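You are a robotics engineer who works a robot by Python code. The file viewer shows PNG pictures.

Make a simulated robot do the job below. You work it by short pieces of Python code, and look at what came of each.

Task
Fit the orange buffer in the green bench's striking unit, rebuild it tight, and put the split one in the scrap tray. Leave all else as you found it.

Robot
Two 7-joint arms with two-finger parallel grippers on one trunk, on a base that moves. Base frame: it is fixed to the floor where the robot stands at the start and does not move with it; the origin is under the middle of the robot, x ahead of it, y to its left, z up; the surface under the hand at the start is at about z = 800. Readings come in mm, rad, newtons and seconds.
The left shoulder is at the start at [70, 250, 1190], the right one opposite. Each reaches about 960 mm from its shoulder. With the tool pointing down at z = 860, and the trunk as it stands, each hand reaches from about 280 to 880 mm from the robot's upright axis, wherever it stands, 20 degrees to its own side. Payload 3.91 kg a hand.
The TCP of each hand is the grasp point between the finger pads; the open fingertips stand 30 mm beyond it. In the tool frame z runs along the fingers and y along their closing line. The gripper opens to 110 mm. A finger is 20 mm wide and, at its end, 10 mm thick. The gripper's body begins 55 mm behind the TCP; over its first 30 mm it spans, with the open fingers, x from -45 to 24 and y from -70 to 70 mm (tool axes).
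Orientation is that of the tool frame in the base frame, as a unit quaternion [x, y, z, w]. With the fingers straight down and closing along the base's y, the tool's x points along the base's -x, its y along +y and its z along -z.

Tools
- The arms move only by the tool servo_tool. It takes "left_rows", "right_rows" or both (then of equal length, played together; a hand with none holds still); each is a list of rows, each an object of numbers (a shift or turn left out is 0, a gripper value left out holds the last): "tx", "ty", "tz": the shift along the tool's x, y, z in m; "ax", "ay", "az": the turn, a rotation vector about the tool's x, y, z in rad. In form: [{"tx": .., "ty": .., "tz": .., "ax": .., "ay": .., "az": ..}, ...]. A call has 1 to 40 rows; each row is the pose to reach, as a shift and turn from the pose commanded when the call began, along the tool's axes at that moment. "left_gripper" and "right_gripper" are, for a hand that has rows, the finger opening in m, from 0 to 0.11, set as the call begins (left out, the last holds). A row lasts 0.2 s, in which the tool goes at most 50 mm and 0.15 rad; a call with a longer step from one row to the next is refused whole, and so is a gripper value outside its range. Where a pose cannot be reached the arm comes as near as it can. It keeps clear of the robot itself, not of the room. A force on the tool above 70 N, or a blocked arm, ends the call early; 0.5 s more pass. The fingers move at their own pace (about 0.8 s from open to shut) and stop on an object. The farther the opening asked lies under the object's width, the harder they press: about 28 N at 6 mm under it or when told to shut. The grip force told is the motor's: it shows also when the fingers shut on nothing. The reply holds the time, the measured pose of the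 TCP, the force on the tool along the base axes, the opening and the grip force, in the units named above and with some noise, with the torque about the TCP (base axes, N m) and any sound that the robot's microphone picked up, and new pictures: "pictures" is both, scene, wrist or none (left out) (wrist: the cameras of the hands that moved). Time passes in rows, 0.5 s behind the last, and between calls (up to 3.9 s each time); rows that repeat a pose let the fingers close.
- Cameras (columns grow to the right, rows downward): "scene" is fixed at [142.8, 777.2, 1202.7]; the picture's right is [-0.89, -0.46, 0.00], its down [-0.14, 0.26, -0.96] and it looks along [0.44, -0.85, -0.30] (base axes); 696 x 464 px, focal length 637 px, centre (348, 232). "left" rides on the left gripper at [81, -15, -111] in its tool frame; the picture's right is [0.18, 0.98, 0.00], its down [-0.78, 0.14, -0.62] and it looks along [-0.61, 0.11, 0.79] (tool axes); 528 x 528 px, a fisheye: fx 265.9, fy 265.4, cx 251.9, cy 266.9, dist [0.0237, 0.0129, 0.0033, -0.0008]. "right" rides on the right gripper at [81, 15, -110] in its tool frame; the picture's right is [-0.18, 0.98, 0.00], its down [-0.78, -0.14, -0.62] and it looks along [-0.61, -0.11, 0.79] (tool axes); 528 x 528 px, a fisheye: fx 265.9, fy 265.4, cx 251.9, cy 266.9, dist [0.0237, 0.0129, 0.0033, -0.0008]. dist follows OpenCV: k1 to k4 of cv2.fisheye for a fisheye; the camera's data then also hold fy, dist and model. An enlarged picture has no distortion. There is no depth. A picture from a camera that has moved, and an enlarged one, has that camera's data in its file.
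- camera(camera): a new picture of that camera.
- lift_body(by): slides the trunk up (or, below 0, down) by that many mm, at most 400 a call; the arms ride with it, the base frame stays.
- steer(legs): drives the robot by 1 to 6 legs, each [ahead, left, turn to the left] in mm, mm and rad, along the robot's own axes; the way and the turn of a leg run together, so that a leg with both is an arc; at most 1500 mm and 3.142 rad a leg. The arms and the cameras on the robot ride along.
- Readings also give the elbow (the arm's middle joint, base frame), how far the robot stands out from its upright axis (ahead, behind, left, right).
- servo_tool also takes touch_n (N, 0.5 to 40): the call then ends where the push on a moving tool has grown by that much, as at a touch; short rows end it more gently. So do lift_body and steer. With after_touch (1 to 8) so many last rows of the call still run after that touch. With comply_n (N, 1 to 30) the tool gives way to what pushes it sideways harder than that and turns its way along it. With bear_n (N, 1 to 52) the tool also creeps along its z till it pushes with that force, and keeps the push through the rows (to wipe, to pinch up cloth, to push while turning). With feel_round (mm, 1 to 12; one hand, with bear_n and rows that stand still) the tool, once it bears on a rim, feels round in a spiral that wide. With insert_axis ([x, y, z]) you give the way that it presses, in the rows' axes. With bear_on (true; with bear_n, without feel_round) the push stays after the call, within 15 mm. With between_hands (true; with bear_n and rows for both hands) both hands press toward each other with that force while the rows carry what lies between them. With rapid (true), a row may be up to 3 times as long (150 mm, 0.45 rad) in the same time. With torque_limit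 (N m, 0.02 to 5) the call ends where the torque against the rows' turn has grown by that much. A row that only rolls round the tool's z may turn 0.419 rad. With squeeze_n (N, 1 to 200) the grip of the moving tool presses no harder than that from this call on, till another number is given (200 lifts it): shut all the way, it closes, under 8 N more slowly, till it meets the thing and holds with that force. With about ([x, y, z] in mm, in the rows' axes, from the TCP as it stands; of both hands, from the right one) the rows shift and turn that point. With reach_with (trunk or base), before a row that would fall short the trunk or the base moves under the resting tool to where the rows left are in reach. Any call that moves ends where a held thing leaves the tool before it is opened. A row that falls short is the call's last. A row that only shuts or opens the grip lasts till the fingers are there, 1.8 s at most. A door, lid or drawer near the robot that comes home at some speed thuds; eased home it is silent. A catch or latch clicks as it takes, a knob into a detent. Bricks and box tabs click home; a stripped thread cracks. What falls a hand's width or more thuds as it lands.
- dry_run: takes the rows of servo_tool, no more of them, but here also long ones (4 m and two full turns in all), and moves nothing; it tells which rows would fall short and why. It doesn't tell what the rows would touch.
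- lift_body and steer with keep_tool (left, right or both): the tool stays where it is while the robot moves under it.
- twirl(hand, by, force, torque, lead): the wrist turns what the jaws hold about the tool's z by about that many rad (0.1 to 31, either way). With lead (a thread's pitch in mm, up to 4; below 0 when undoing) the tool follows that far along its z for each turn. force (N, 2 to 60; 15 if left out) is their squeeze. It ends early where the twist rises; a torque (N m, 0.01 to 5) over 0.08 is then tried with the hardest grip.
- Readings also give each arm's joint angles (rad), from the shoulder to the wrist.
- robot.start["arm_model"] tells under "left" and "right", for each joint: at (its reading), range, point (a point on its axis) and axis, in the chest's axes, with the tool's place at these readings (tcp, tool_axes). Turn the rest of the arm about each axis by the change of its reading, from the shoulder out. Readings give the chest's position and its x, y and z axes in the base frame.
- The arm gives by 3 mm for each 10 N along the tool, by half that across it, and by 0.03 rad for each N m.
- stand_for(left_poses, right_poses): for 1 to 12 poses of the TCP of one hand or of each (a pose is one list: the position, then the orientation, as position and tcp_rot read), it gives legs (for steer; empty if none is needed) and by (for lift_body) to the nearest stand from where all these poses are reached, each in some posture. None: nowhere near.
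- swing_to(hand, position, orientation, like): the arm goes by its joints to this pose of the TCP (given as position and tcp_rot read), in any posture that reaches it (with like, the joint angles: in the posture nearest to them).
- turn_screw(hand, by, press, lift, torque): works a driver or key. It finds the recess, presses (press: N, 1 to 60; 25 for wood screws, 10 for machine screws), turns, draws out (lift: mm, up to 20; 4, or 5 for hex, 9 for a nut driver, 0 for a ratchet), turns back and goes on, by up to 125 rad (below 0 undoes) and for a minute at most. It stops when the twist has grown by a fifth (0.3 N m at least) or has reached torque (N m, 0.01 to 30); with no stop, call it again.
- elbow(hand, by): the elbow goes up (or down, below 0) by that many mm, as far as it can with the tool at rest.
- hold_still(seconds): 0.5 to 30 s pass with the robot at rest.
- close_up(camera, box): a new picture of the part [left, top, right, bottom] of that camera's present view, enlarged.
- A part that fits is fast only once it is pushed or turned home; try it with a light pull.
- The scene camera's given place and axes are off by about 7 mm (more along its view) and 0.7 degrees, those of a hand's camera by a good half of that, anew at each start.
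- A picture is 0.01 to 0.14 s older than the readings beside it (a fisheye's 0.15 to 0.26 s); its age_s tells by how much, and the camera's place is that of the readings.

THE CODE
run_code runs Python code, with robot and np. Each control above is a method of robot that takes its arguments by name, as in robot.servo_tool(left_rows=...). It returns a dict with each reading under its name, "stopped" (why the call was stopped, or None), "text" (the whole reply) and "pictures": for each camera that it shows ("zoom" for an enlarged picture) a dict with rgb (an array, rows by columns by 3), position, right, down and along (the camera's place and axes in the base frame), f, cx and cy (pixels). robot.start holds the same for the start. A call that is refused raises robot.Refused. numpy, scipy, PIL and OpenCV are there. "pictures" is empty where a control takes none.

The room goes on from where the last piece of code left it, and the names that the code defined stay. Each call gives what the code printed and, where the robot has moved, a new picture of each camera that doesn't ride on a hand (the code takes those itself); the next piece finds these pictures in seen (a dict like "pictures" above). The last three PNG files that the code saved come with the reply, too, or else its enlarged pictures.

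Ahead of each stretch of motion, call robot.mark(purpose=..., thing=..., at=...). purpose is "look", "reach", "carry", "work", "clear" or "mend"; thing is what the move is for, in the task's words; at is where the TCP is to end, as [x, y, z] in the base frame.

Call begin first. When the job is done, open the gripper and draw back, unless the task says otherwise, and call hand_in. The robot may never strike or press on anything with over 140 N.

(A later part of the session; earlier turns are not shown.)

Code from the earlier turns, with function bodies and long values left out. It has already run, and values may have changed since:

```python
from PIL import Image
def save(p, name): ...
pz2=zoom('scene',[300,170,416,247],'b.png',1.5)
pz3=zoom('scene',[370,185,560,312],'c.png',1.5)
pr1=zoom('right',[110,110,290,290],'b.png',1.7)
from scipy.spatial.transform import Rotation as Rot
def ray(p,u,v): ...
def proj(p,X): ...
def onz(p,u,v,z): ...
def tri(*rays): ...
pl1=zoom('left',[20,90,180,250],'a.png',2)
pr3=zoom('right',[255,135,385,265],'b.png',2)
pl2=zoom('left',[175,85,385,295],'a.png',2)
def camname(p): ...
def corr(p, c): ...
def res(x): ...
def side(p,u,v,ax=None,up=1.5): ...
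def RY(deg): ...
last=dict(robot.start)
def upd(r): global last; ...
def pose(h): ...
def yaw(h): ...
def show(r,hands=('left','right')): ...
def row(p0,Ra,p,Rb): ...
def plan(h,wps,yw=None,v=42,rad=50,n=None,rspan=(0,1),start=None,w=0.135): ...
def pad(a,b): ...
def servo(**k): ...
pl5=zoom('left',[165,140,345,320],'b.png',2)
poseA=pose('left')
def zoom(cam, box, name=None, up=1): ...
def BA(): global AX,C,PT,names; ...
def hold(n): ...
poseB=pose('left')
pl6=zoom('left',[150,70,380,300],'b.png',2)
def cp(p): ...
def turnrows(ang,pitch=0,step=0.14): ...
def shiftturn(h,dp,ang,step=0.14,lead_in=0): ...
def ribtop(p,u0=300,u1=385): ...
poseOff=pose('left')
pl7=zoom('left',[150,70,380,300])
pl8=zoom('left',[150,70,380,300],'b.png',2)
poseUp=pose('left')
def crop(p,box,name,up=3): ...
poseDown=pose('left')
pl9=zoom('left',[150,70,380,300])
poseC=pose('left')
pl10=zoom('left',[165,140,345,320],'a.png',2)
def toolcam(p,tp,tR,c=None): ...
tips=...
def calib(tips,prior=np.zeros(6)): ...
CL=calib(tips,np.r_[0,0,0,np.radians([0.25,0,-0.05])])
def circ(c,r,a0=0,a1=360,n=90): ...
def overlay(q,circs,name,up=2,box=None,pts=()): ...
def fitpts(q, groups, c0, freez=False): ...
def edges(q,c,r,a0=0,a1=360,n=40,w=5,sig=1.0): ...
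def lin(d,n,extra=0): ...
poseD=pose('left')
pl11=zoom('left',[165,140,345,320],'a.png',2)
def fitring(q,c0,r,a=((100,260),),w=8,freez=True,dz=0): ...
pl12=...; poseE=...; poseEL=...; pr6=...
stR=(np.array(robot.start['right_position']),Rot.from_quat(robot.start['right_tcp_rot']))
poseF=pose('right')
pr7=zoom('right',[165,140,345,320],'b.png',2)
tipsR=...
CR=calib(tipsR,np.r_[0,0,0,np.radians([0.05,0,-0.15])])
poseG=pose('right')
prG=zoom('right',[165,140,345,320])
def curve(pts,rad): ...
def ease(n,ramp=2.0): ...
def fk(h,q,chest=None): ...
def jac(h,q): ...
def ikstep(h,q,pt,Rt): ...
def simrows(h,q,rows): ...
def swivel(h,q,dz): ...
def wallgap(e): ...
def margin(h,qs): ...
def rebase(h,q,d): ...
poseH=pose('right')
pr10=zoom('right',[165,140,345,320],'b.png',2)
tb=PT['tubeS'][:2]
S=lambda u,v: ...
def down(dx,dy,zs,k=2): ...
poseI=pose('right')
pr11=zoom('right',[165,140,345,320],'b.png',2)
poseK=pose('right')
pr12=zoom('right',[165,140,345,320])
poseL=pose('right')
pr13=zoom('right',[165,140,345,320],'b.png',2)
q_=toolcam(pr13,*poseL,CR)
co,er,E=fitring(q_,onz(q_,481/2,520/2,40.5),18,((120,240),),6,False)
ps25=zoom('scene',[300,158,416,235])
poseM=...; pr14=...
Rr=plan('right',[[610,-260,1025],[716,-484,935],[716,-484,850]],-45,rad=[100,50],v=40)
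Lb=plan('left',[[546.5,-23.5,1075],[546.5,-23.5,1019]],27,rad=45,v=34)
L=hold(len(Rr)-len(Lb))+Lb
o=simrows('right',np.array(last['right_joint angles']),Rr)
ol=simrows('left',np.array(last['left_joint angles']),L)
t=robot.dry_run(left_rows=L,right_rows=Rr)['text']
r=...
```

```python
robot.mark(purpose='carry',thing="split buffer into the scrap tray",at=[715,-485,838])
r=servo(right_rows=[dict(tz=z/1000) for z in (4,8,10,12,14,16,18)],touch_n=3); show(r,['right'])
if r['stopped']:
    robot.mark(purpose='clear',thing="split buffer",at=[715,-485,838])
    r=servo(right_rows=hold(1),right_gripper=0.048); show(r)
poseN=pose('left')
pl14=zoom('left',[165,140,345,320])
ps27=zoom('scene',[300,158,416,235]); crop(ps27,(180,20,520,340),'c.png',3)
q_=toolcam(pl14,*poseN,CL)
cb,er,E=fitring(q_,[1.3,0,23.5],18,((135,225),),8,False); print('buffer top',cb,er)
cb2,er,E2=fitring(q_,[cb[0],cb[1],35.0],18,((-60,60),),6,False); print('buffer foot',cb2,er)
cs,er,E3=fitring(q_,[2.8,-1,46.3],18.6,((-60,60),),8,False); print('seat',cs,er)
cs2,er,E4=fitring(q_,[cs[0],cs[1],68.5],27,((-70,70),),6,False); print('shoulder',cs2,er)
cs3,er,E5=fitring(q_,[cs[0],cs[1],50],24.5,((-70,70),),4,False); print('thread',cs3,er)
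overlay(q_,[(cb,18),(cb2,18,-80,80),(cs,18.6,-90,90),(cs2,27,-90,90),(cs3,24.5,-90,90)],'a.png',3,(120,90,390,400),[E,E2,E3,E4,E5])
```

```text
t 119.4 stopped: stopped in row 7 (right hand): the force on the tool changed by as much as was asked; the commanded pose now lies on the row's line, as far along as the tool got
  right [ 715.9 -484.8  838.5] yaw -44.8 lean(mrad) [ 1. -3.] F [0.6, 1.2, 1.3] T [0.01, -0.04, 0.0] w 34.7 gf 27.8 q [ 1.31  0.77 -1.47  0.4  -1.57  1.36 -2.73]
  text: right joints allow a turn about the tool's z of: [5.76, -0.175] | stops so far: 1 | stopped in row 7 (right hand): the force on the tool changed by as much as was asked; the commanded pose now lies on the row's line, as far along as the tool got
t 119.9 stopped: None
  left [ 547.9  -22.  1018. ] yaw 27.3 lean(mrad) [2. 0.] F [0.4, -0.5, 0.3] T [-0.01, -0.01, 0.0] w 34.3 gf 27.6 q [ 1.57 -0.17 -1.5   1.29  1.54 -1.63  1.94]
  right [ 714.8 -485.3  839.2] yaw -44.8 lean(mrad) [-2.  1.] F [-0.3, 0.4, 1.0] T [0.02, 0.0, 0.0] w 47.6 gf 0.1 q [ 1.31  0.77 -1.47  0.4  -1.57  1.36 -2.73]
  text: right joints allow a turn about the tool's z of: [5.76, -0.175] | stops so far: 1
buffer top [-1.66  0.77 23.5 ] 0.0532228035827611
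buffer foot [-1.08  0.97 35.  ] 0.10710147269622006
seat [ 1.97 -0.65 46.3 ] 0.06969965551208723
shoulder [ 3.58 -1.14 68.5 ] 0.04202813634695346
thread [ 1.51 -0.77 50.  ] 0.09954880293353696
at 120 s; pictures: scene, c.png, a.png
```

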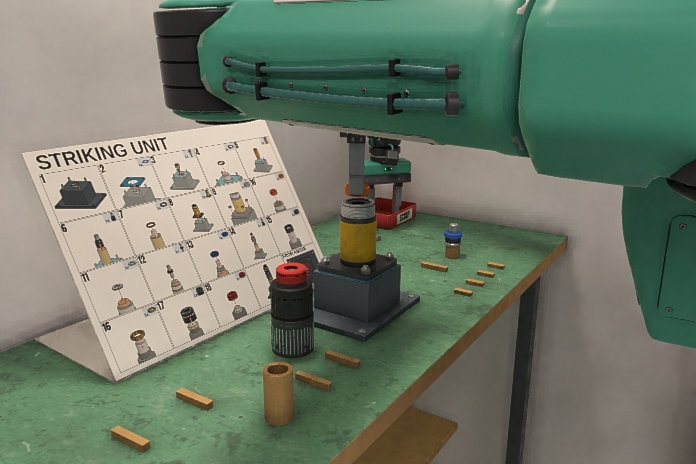

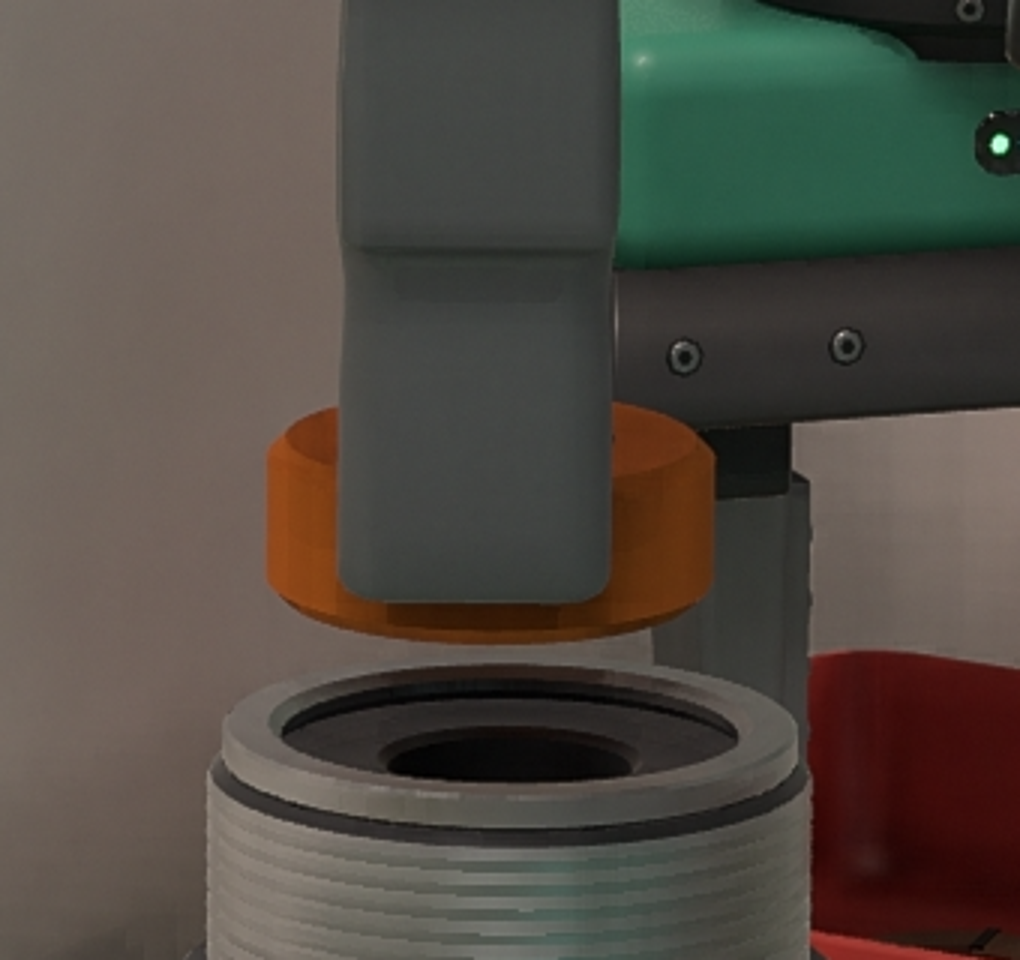

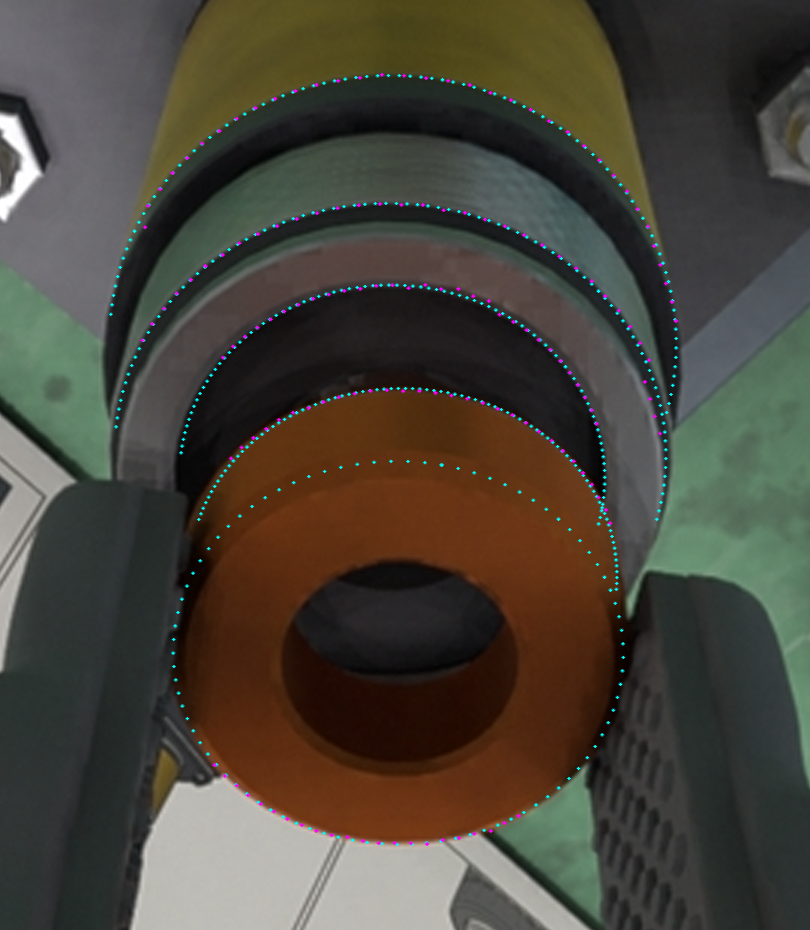

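```python
stL=(np.array(robot.start['left_position']),Rot.from_quat(robot.start['left_tcp_rot']))
def nominal(items):
    Q=[toolcam(p,*ps_) for p,ps_ in items]
    P=np.array([q['position'] for q in Q]); print(np.round(P,1).tolist())
    Rm=Rot.from_matrix([np.stack([q['right'],q['down'],q['along']],1) for q in Q]).mean().as_matrix()
    return P,Rm
PLn,RLn=nominal([(pl1,stL),(pl5,poseA),(pl6,poseB),(pl7,poseOff),(pl8,poseUp),(pl9,poseDown),(pl10,poseC),(pl11,poseD),(pl12,poseEL),(pl14,poseN)])
PRn,RRn=nominal([(pr3,stR),(pr6,poseE),(pr7,poseF),(prG,poseG),(pr10,poseH),(pr11,poseI),(pr12,poseK),(pr13,poseL),(pr14,poseM)])
NOM={'left':(np.array([81,-15,-111.]),RLn),'right':(np.array([81,15,-110.]),RRn)}
print(RLn.T,RRn.T)
def toolcam(p,tp=None,tR=None,c=None):
    q=dict(p); q['position']=NOM[p['cam']][0]; q['right'],q['down'],q['along']=NOM[p['cam']][1].T
    return corr(q,np.zeros(6) if c is None else c)
CL=calib(tips+[(pl12,363/2,510/2,-1,poseEL,34.3),(pl12,673/2,562/2,1,poseEL,34.3)],np.r_[0,0,0,np.radians([0.25,0,-0.05])])
CR=calib(tipsR+[(pr10,332/2,524/2,-1,poseH,33.1),(pr10,635/2,476/2,1,poseH,33.1),(pr13,272/2,534/2,-1,poseL,48.0),(pr13,701/2,464/2,1,poseL,48.0)],np.r_[0,0,0,np.radians([0.05,0,-0.15])])
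def tc(p): return toolcam(p,c=CL if p['cam']=='left' else CR)
q_=tc(pl14)
cb,er,E=fitring(q_,[1.3,0,23.7],18,((135,225),),10,False); print('buffer top',cb,er)
cb2,er,E2=fitring(q_,[cb[0],cb[1],34.3],18,((-60,60),),6,False); print('buffer foot',cb2,er)
cs,er,E3=fitring(q_,[3,-1.5,47.1],18.5,((-60,60),),10,False); print('seat',cs,er)
cs3,er,E5=fitring(q_,[cs[0],cs[1],49.7],24.5,((-70,70),),4,False); print('thread',cs3,er)
S=lambda u,v: side(ps27,180+u/3,20+v/3,up=1)
print('buffer',S(267,457),S(716,457),S(267,584),S(714,584),'rim',S(222,733),S(798,733),'thread',S(207,775),S(812,775))
```

```text
[[80.6, -13.3, -109.4], [81.6, -14.2, -111.1], [81.5, -14.0, -111.8], [80.5, -14.6, -110.7], [80.4, -14.3, -109.4], [80.5, -16.3, -109.0], [79.6, -13.6, -110.2], [80.2, -16.5, -109.6], [81.1, -15.2, -111.1], [80.4, -12.9, -112.8]]
[[81.1, 14.6, -111.4], [82.1, 14.1, -110.1], [80.8, 12.7, -111.3], [81.2, 14.3, -110.8], [80.7, 13.9, -110.7], [80.1, 13.8, -110.1], [82.2, 14.3, -110.5], [82.2, 13.9, -110.7], [80.1, 12.7, -111.5]]
[[ 0.18  0.98  0.  ]
 [-0.78  0.14 -0.62]
 [-0.61  0.11  0.79]] [[-0.18  0.98 -0.  ]
 [-0.78 -0.14 -0.61]
 [-0.61 -0.11  0.79]]
10.0 [ 0.13 -1.96 -5.98] [ 0.33  0.22 -0.34] [8.38 1.32]
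3.3 [ 0.78  1.18 -2.85] [ 0.03  0.1  -0.14] [8.73 0.91]
buffer top [ 0.89  0.01 23.7 ] 0.04888035181990347
buffer foot [ 0.54  0.05 34.3 ] 0.04313465095504121
seat [ 2.88 -1.26 47.1 ] 0.06572055741763805
thread [ 2.57 -1.17 49.7 ] 0.060124494826492736
buffer (18.76, 995.1) (-17.35, 995.3) (18.77, 984.6) (-17.3, 984.8) rim (22.41, 972.3) (-24.23, 972.5) thread (23.64, 968.8) (-25.41, 969.1)
at 120 s; pictures: none, as the robot has not moved
```

```python
robot.mark(purpose='carry',thing="orange buffer into its seat",at=[546.5,-23.8,1004])
r=servo(left_rows=down(1.7,-1.25,[2,4.5,7,9,10.5,12,13.2,14.4,15.5,16.5]),touch_n=5); show(r,['left'])
poseO=pose('left')
ps28=zoom('scene',[300,158,416,235]); crop(ps28,(180,60,520,380),'a.png',3)
pl15=zoom('left',[165,140,345,320],'b.png',2)
```

```text
t 122.4 stopped: stopped in row 10 (left hand): the force on the tool changed by as much as was asked; the commanded pose now lies on the row's line, as far along as the tool got
  left [ 546.1  -23.5 1004.9] yaw 27.3 lean(mrad) [ 4. -1.] F [2.6, -0.1, 1.1] T [-0.03, -0.05, -0.01] w 34.4 gf 27.7 q [ 1.55 -0.17 -1.51  1.3   1.53 -1.62  1.94]
  text: left joints allow a turn about the tool's z of: [4.887, -1.047] | stops so far: 1 | stopped in row 10 (left hand): the force on the tool changed by as much as was asked; the commanded pose now lies on the row's line, as far along as the tool got
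at 122 s; pictures: scene, a.png, b.png
```

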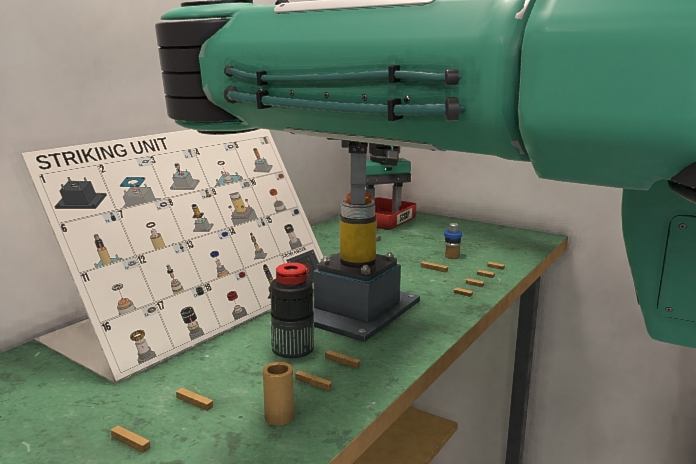

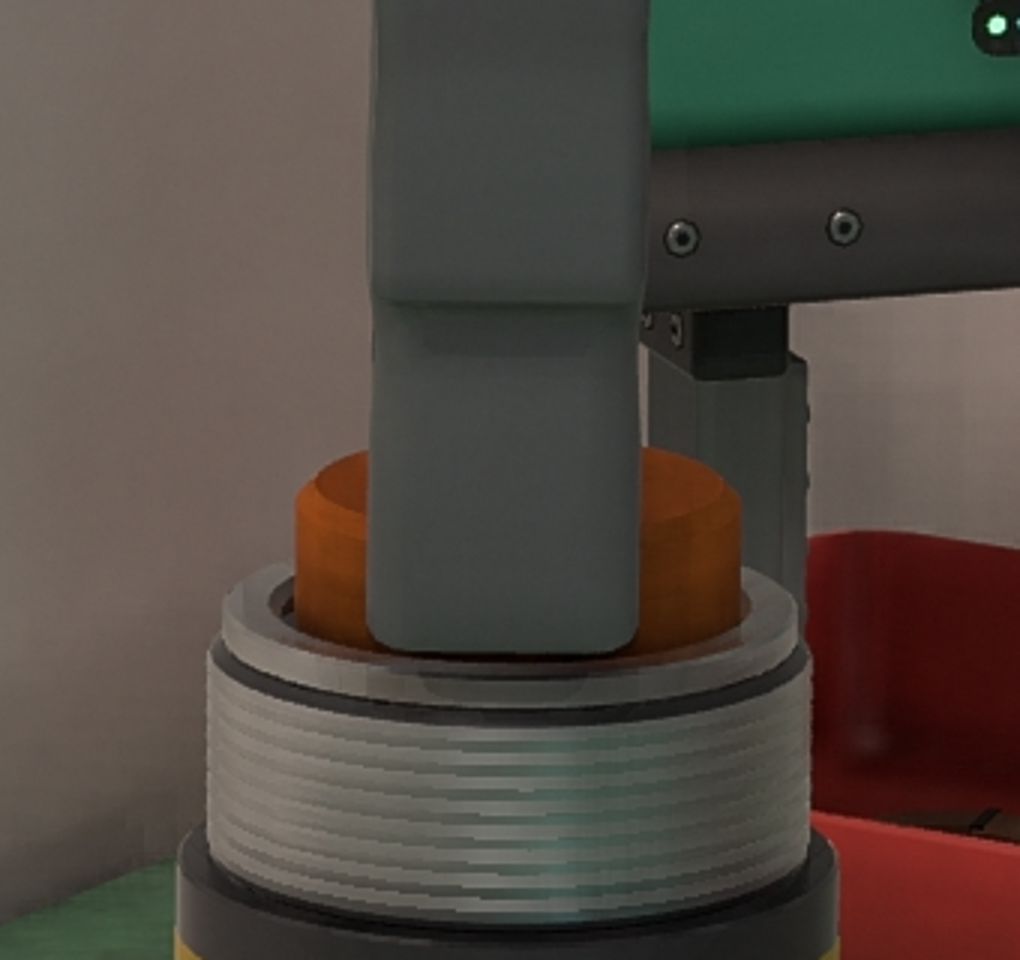

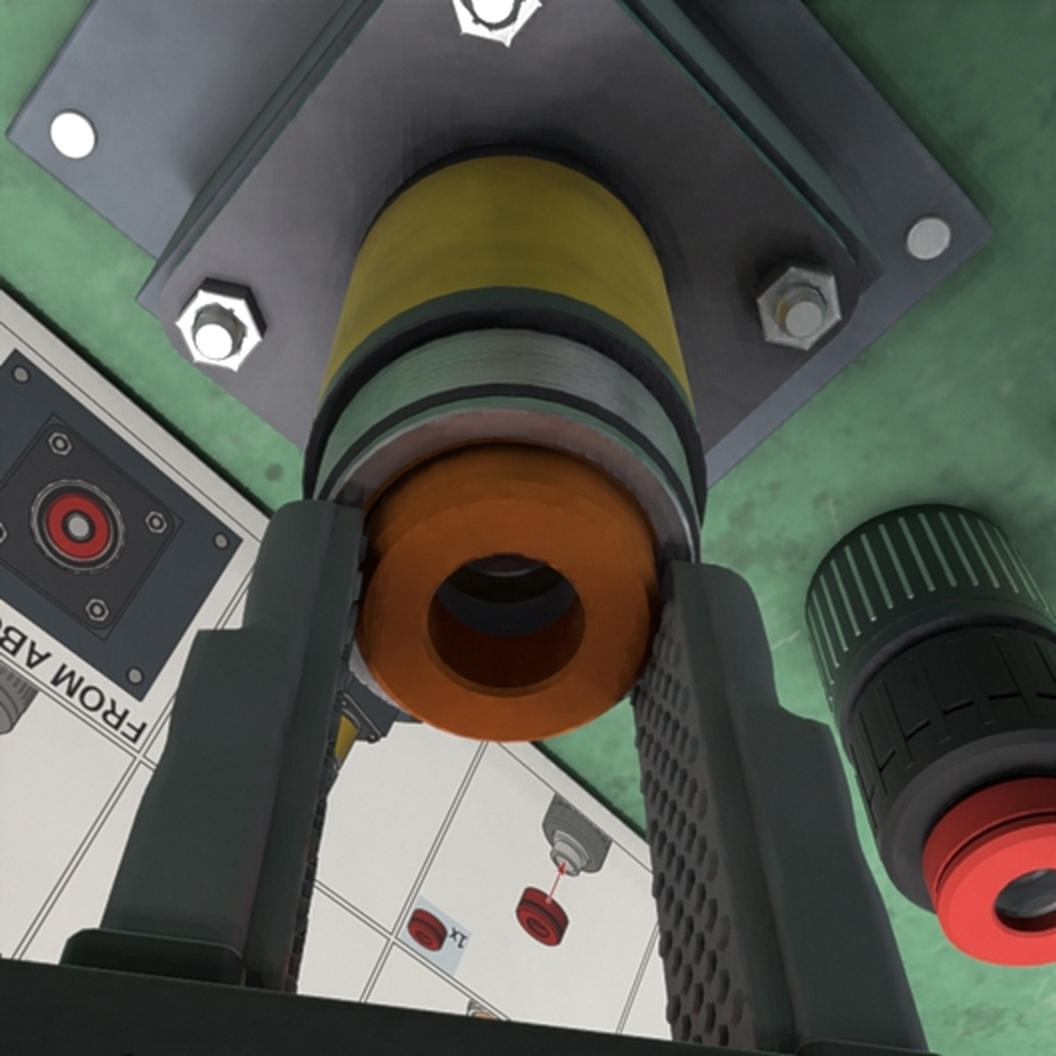

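```python
robot.mark(purpose='work',thing="press the orange buffer home",at=[546.4,-23.3,1003.5])
r=servo(left_rows=down(-0.6,0,[0.8,1.8,1.8],k=1)); show(r,['left'])
robot.mark(purpose='clear',thing="orange buffer",at=[546.4,-23.3,1035])
r=servo(left_rows=[dict(tz=-0.0008),dict(tz=-0.0016)],left_gripper=0.074); show(r,['left'])
p=pose('left')[0]; pr_=pose('right')[0]
L=plan('left',[[p[0],p[1],1045],[565,128.5,1020],[565,128.5,957]],27,rad=[26,45],v=34)
Rr=plan('right',[[pr_[0],pr_[1],945],[498.3,-331,955],[498.3,-331,905]],-40,rad=[55,35],v=40)
L,Rr=pad(L,Rr)
o=simrows('right',np.array(last['right_joint angles']),Rr); print(len(L),o[-1][1],o[-1][2],min(wallgap(x[2]) for x in o),margin('right',[x[1] for x in o]))
t=robot.dry_run(left_rows=L,right_rows=Rr)['text']; print(t)
if 'every row' in t and min(wallgap(x[2]) for x in o)>35:
    robot.mark(purpose='reach',thing="tool holder (left hand), washer with anvil and blue ring (right hand)",at=[498.3,-331,855])
    r=servo(left_rows=L+[L[-1]],right_rows=Rr+[Rr[-1]]); show(r); print(last['left_elbow'],last['right_elbow'],last['chest position'])
    pl16=zoom('left',[165,140,345,320],'a.png',2)
    pr16=zoom('right',[165,140,345,320],'b.png',2)
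    ps29=zoom('scene',[330,170,490,277],'c.png',1.5)
```

```text
t 123.2 stopped: None
  left [ 546.4  -23.4 1004.8] yaw 27.3 lean(mrad) [2. 0.] F [-0.1, -1.2, 4.5] T [0.03, 0.08, 0.04] w 34.4 gf 28.2 q [ 1.55 -0.17 -1.51  1.29  1.53 -1.62  1.94]
  text: left joints allow a turn about the tool's z of: [4.887, -1.047] | stops so far: 1
t 124.4 stopped: None
  left [ 546.8  -22.5 1005.3] yaw 27.3 lean(mrad) [0. 0.] F [-0.6, -1.3, 0.5] T [-0.03, 0.02, 0.04] w 74.2 gf 0.1 q [ 1.55 -0.17 -1.51  1.29  1.53 -1.62  1.94]
  text: left joints allow a turn about the tool's z of: [4.887, -1.047] | stops so far: 1
12 [ 1.34  1.45 -1.55  1.88 -1.66  1.38 -2.01] [ 156.16 -465.59 1170.39] 53.975842692210676 [1.52 1.1  1.01 0.4  1.2  0.49 0.28]
every row is in reach
t 128.1 stopped: None
  left [564.6 128.2 958.2] yaw 27.3 lean(mrad) [0. 0.] F [0.8, -0.4, 0.0] T [0.02, 0.01, 0.01] w 74.2 gf 0.1 q [ 1.47  0.2  -1.55  1.62  1.47 -1.58  1.89]
  right [ 499.2 -330.4  904.4] yaw -39.9 lean(mrad) [-2.  1.] F [-0.5, 0.8, -0.2] T [0.01, 0.0, 0.01] w 47.6 gf 0.2 q [ 1.29  1.45 -1.5   1.87 -1.67  1.38 -2.02]
  text: left joints allow a turn about the tool's z of: [4.887, -1.047] | right joints allow a turn about the tool's z of: [4.887, -0.873] | stops so far: 1
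[484.4, 490.9, 1145.8] [157.9, -463.0, 1171.1] [23.9, 179.9, 1188.8]
at 128 s; pictures: scene, a.png, b.png, c.png
```

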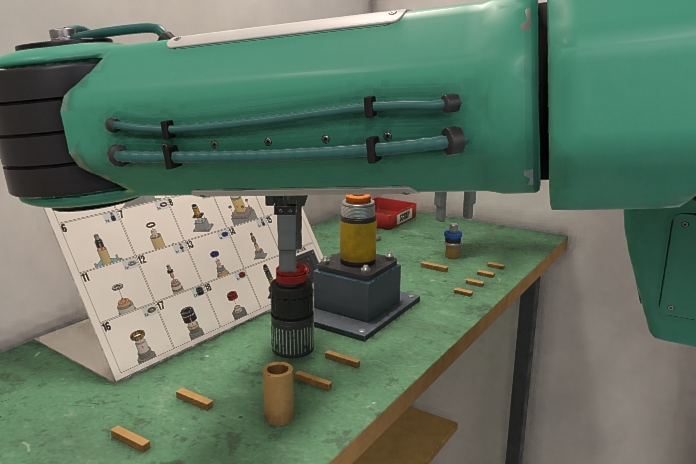

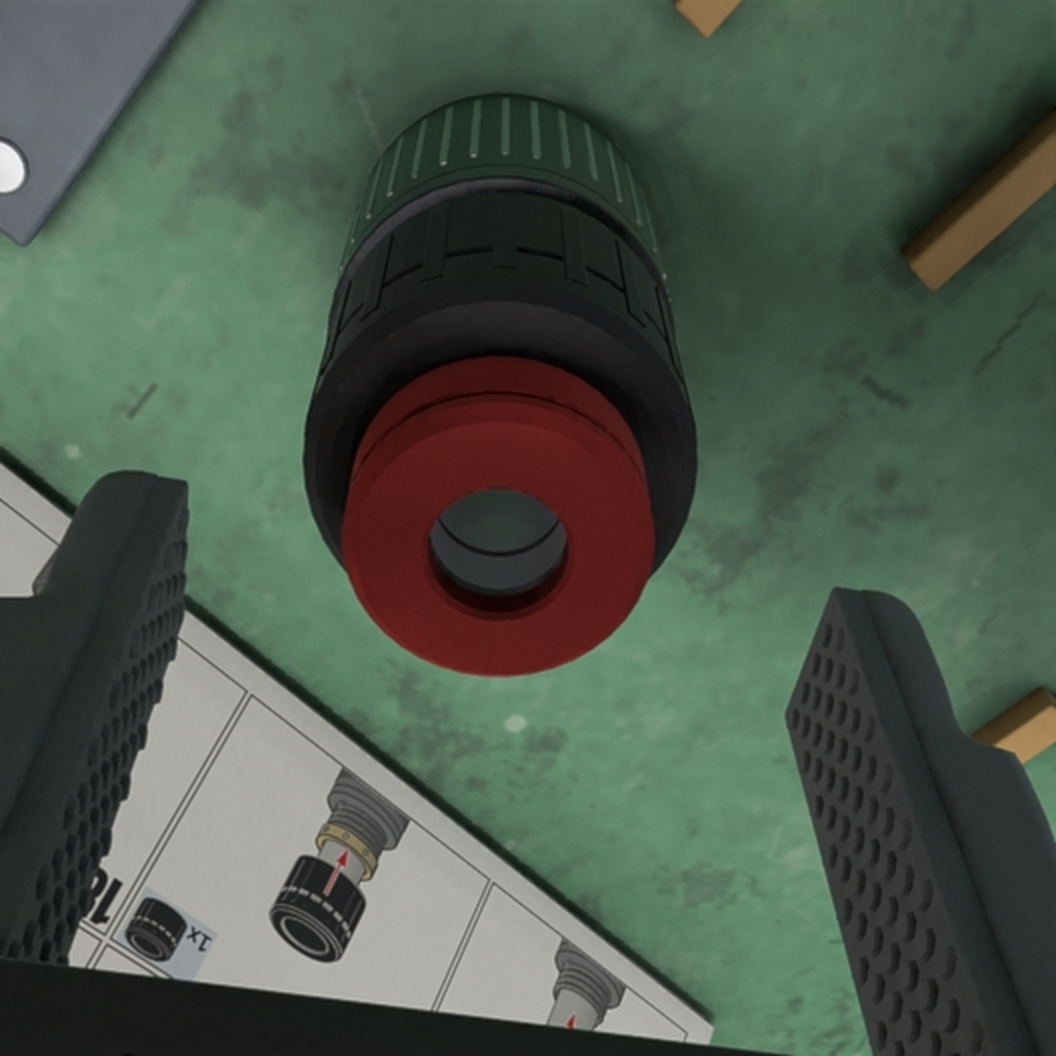

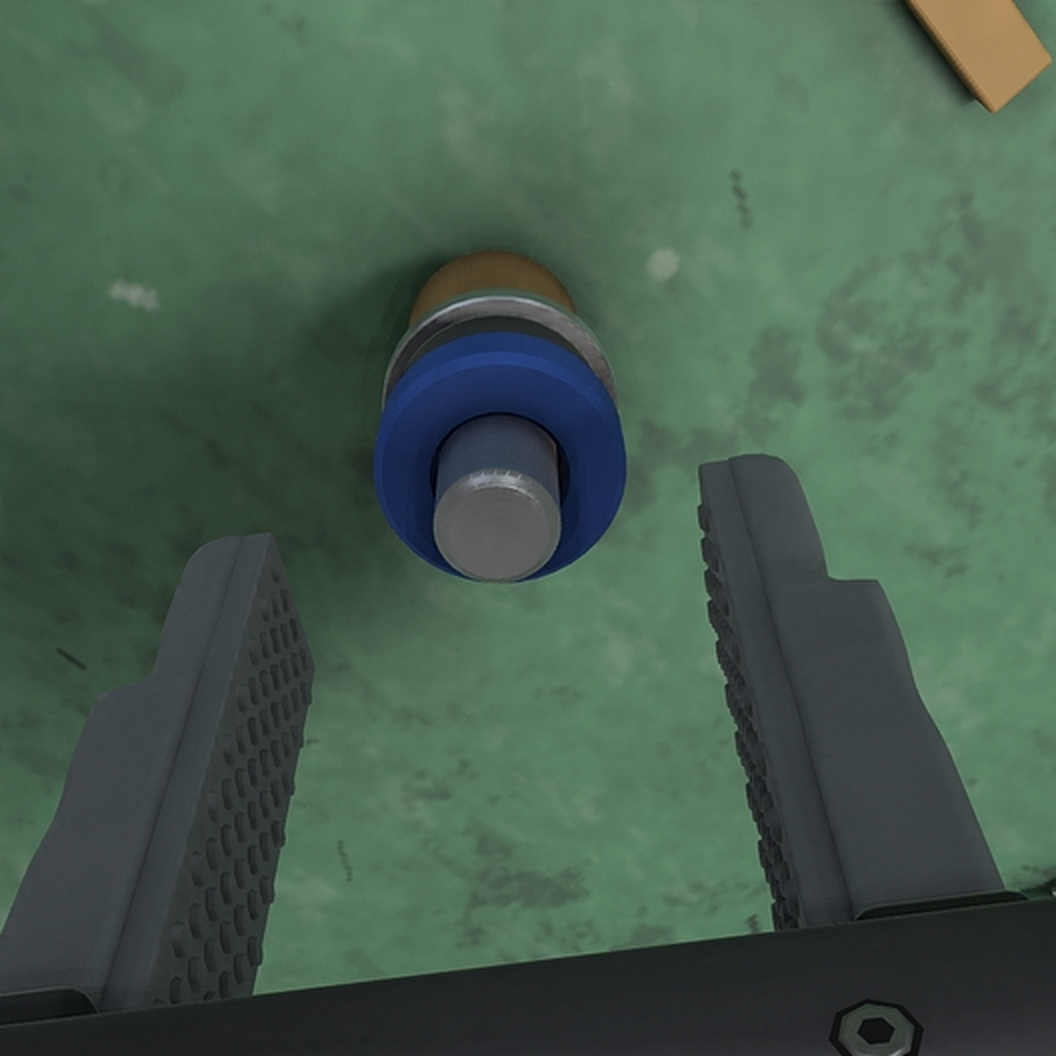

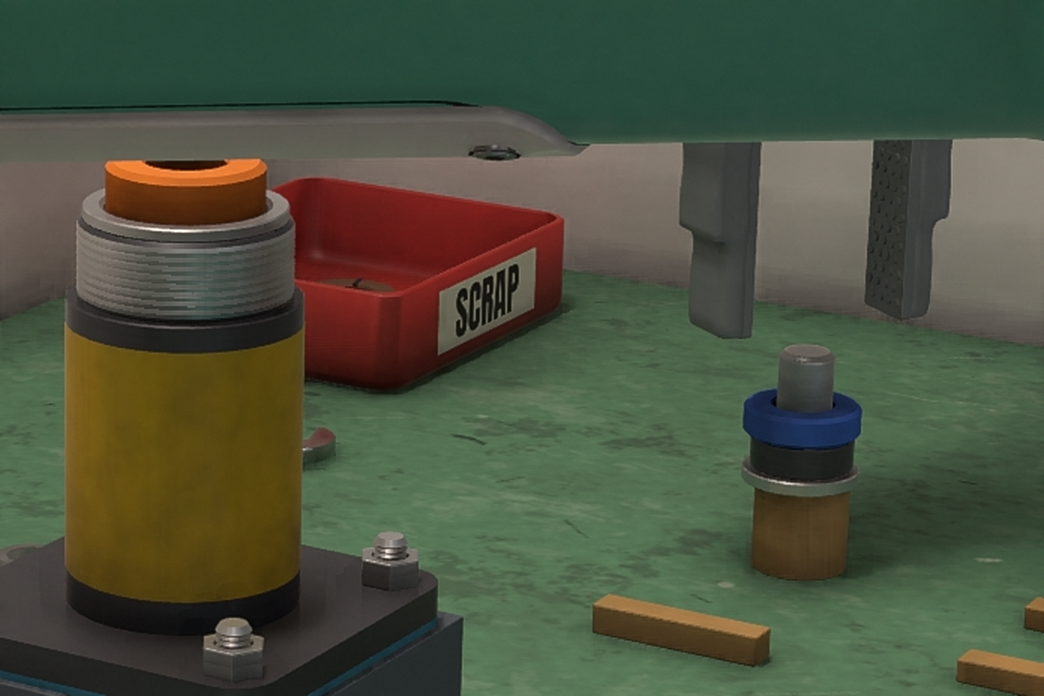

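```python
ql=tc(pl16); ch,er,E=fitring(ql,onz(ql,498/2,541/2,43.5),19.9,((75,285),),8,True); print('cap',ch,er)
ch2,er,E=fitring(ql,[ch[0],ch[1],43.5],19.9,((75,285),),8,False); print('cap',ch2,er)
ch3,er,E=fitring(ql,[ch[0],ch[1],157.5],28.3,((-70,70),),8,False); print('foot',ch3,er)
qr=tc(pr16); ca,er,E=fitring(qr,onz(qr,497/2,525/2,39.5),8,((100,260),),5,False); print('anvil',ca,er)
cbl,er,E=fitring(qr,onz(qr,500/2,465/2,54.5),17,((75,140),(220,285)),6,True); print('blue',cbl,er)
ct,er,E=fitring(qr,[ca[0],ca[1],104.4],14,((-60,60),),6,False); print('tube foot',ct,er)
print('scene tips',side(ps29,808,320,tb),'anvil top',side(ps29,808,353,tb),'washer front',side(ps29,800,496,tb+17*np.array([-.306,.952])))
```

```text
cap [ 0.26 -1.01 41.6 ] 0.0496314011992105
cap [-1.08 -0.81 43.5 ] 0.07262092998338332
foot [ -0.22  -1.37 157.5 ] 0.2476535263155064
anvil [-0.27  0.06 39.5 ] 0.17771414577129452
blue [-1.93  0.03 57.75] 0.03908983256783394
tube foot [ -1.39  -0.89 104.4 ] 0.10604586251799741
scene tips (0.53, 876.2) anvil top (0.05, 866.3) washer front (0.12, 828.3)
at 128 s; pictures: none, as the robot has not moved
```

```python
r=servo(right_rows=down(-1.3,-0.2,[8,24,39,47.5,49.8,49.8])); show(r,['right'])
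r=servo(right_rows=hold(1),right_gripper=0.0); show(r,['right'])
ps30=zoom('scene',[395,200,511,277]); crop(ps30,(200,60,500,380),'a.png',3)
pr17=zoom('right',[165,140,345,320],'b.png',2)
```

```text
t 129.4 stopped: None
  right [ 498.1 -331.8  855. ] yaw -39.9 lean(mrad) [-2.  1.] F [0.3, -0.3, -0.2] T [-0.01, -0.02, 0.0] w 47.6 gf 0.1 q [ 1.21  1.42 -1.54  1.83 -1.71  1.27 -2.01]
  text: right joints allow a turn about the tool's z of: [4.887, -0.873] | stops so far: 1
t 130.5 stopped: None
  right [ 498.2 -331.2  857. ] yaw -40.0 lean(mrad) [-2.  5.] F [-0.6, -0.5, 1.3] T [0.01, 0.01, -0.01] w 33.2 gf 28.0 q [ 1.21  1.42 -1.53  1.83 -1.71  1.27 -2.02]
  text: right joints allow a turn about the tool's z of: [4.887, -0.873] | stops so far: 1
at 131 s; pictures: scene, a.png, b.png
```

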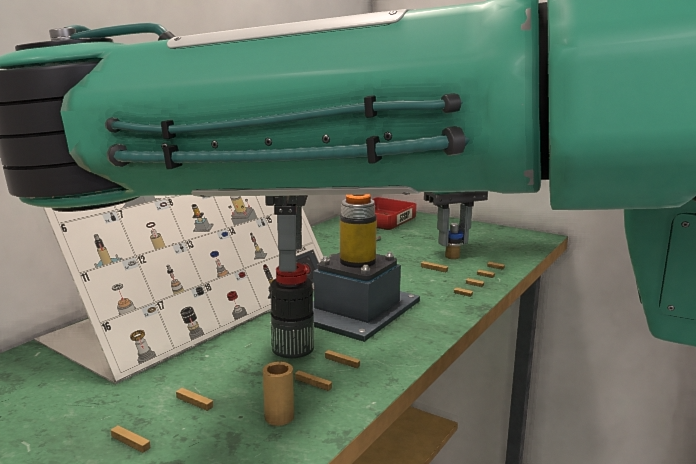

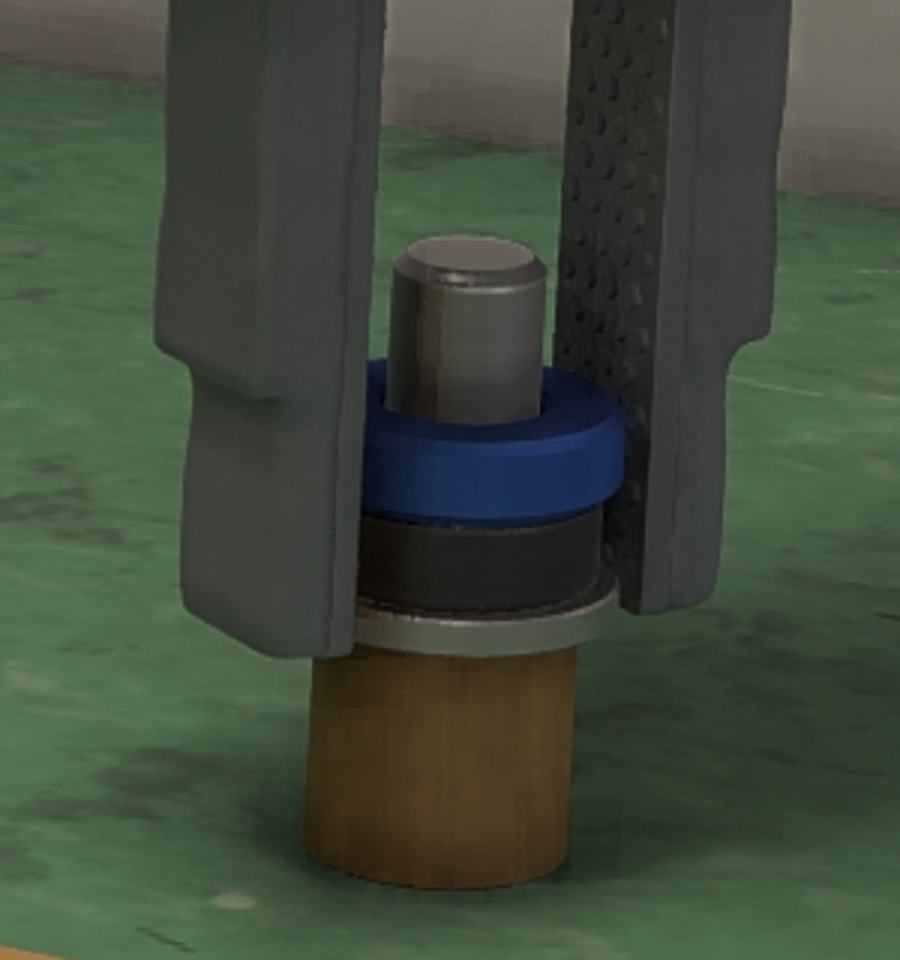

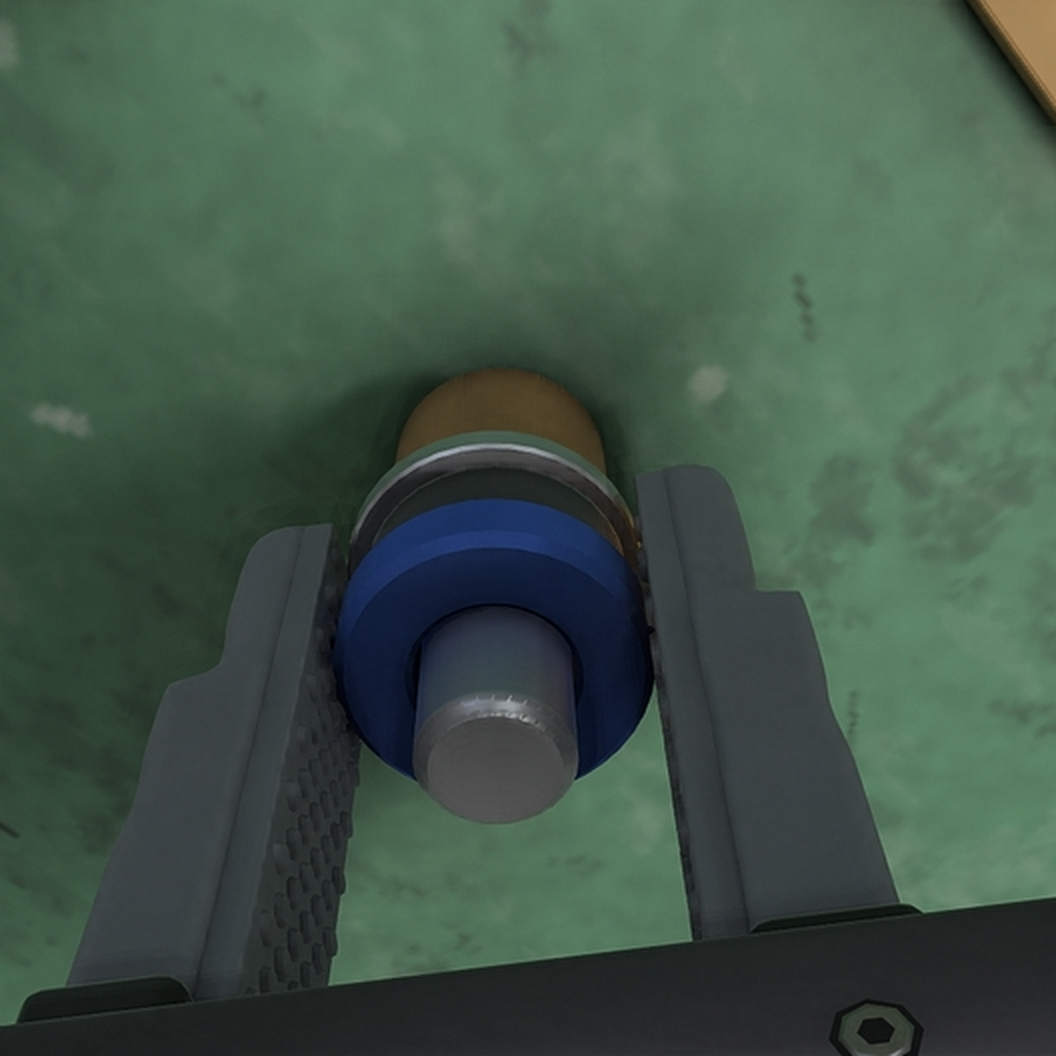

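```python
robot.mark(purpose='mend',thing="deeper grip on the washer",at=[498.2,-331.2,854])
r=servo(right_rows=[dict(tz=0.0),dict(tz=0.001),dict(tz=0.002,tx=-0.0003)],right_gripper=0.039)
r=servo(right_rows=hold(1),right_gripper=0.0); show(r,['right'])
ps31=zoom('scene',[395,200,511,277]); crop(ps31,(200,60,500,380),'a.png',3)
pr18=zoom('right',[165,140,345,320])
robot.mark(purpose='reach',thing="tool holder",at=[565,127.3,865])
r=servo(left_rows=down(0,-1.05,[9,30,56,78,89,92.5,92.5])); show(r,['left'])
pl17=zoom('left',[150,70,380,300],'b.png',2)
Image.fromarray(pl9['rgb']).resize((1056,1056),Image.LANCZOS).save('c.png')
```

```text
t 132.4 stopped: None
  right [ 499.3 -330.7  852.7] yaw -40.0 lean(mrad) [-1.  3.] F [-0.2, 0.2, 1.3] T [-0.03, -0.02, 0.0] w 33.5 gf 28.0 q [ 1.2   1.41 -1.54  1.82 -1.71  1.26 -2.01]
  text: right joints allow a turn about the tool's z of: [4.887, -0.873] | stops so far: 1
t 134.0 stopped: None
  left [565.9 126.2 863.5] yaw 27.3 lean(mrad) [0. 0.] F [0.3, 0.9, 0.4] T [0.01, 0.01, 0.0] w 74.2 gf 0.1 q [ 1.35  0.18 -1.64  1.56  1.35 -1.46  1.87]
  text: left joints allow a turn about the tool's z of: [4.887, -1.396] | stops so far: 1
at 134 s; pictures: scene, a.png, b.png, c.png
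```

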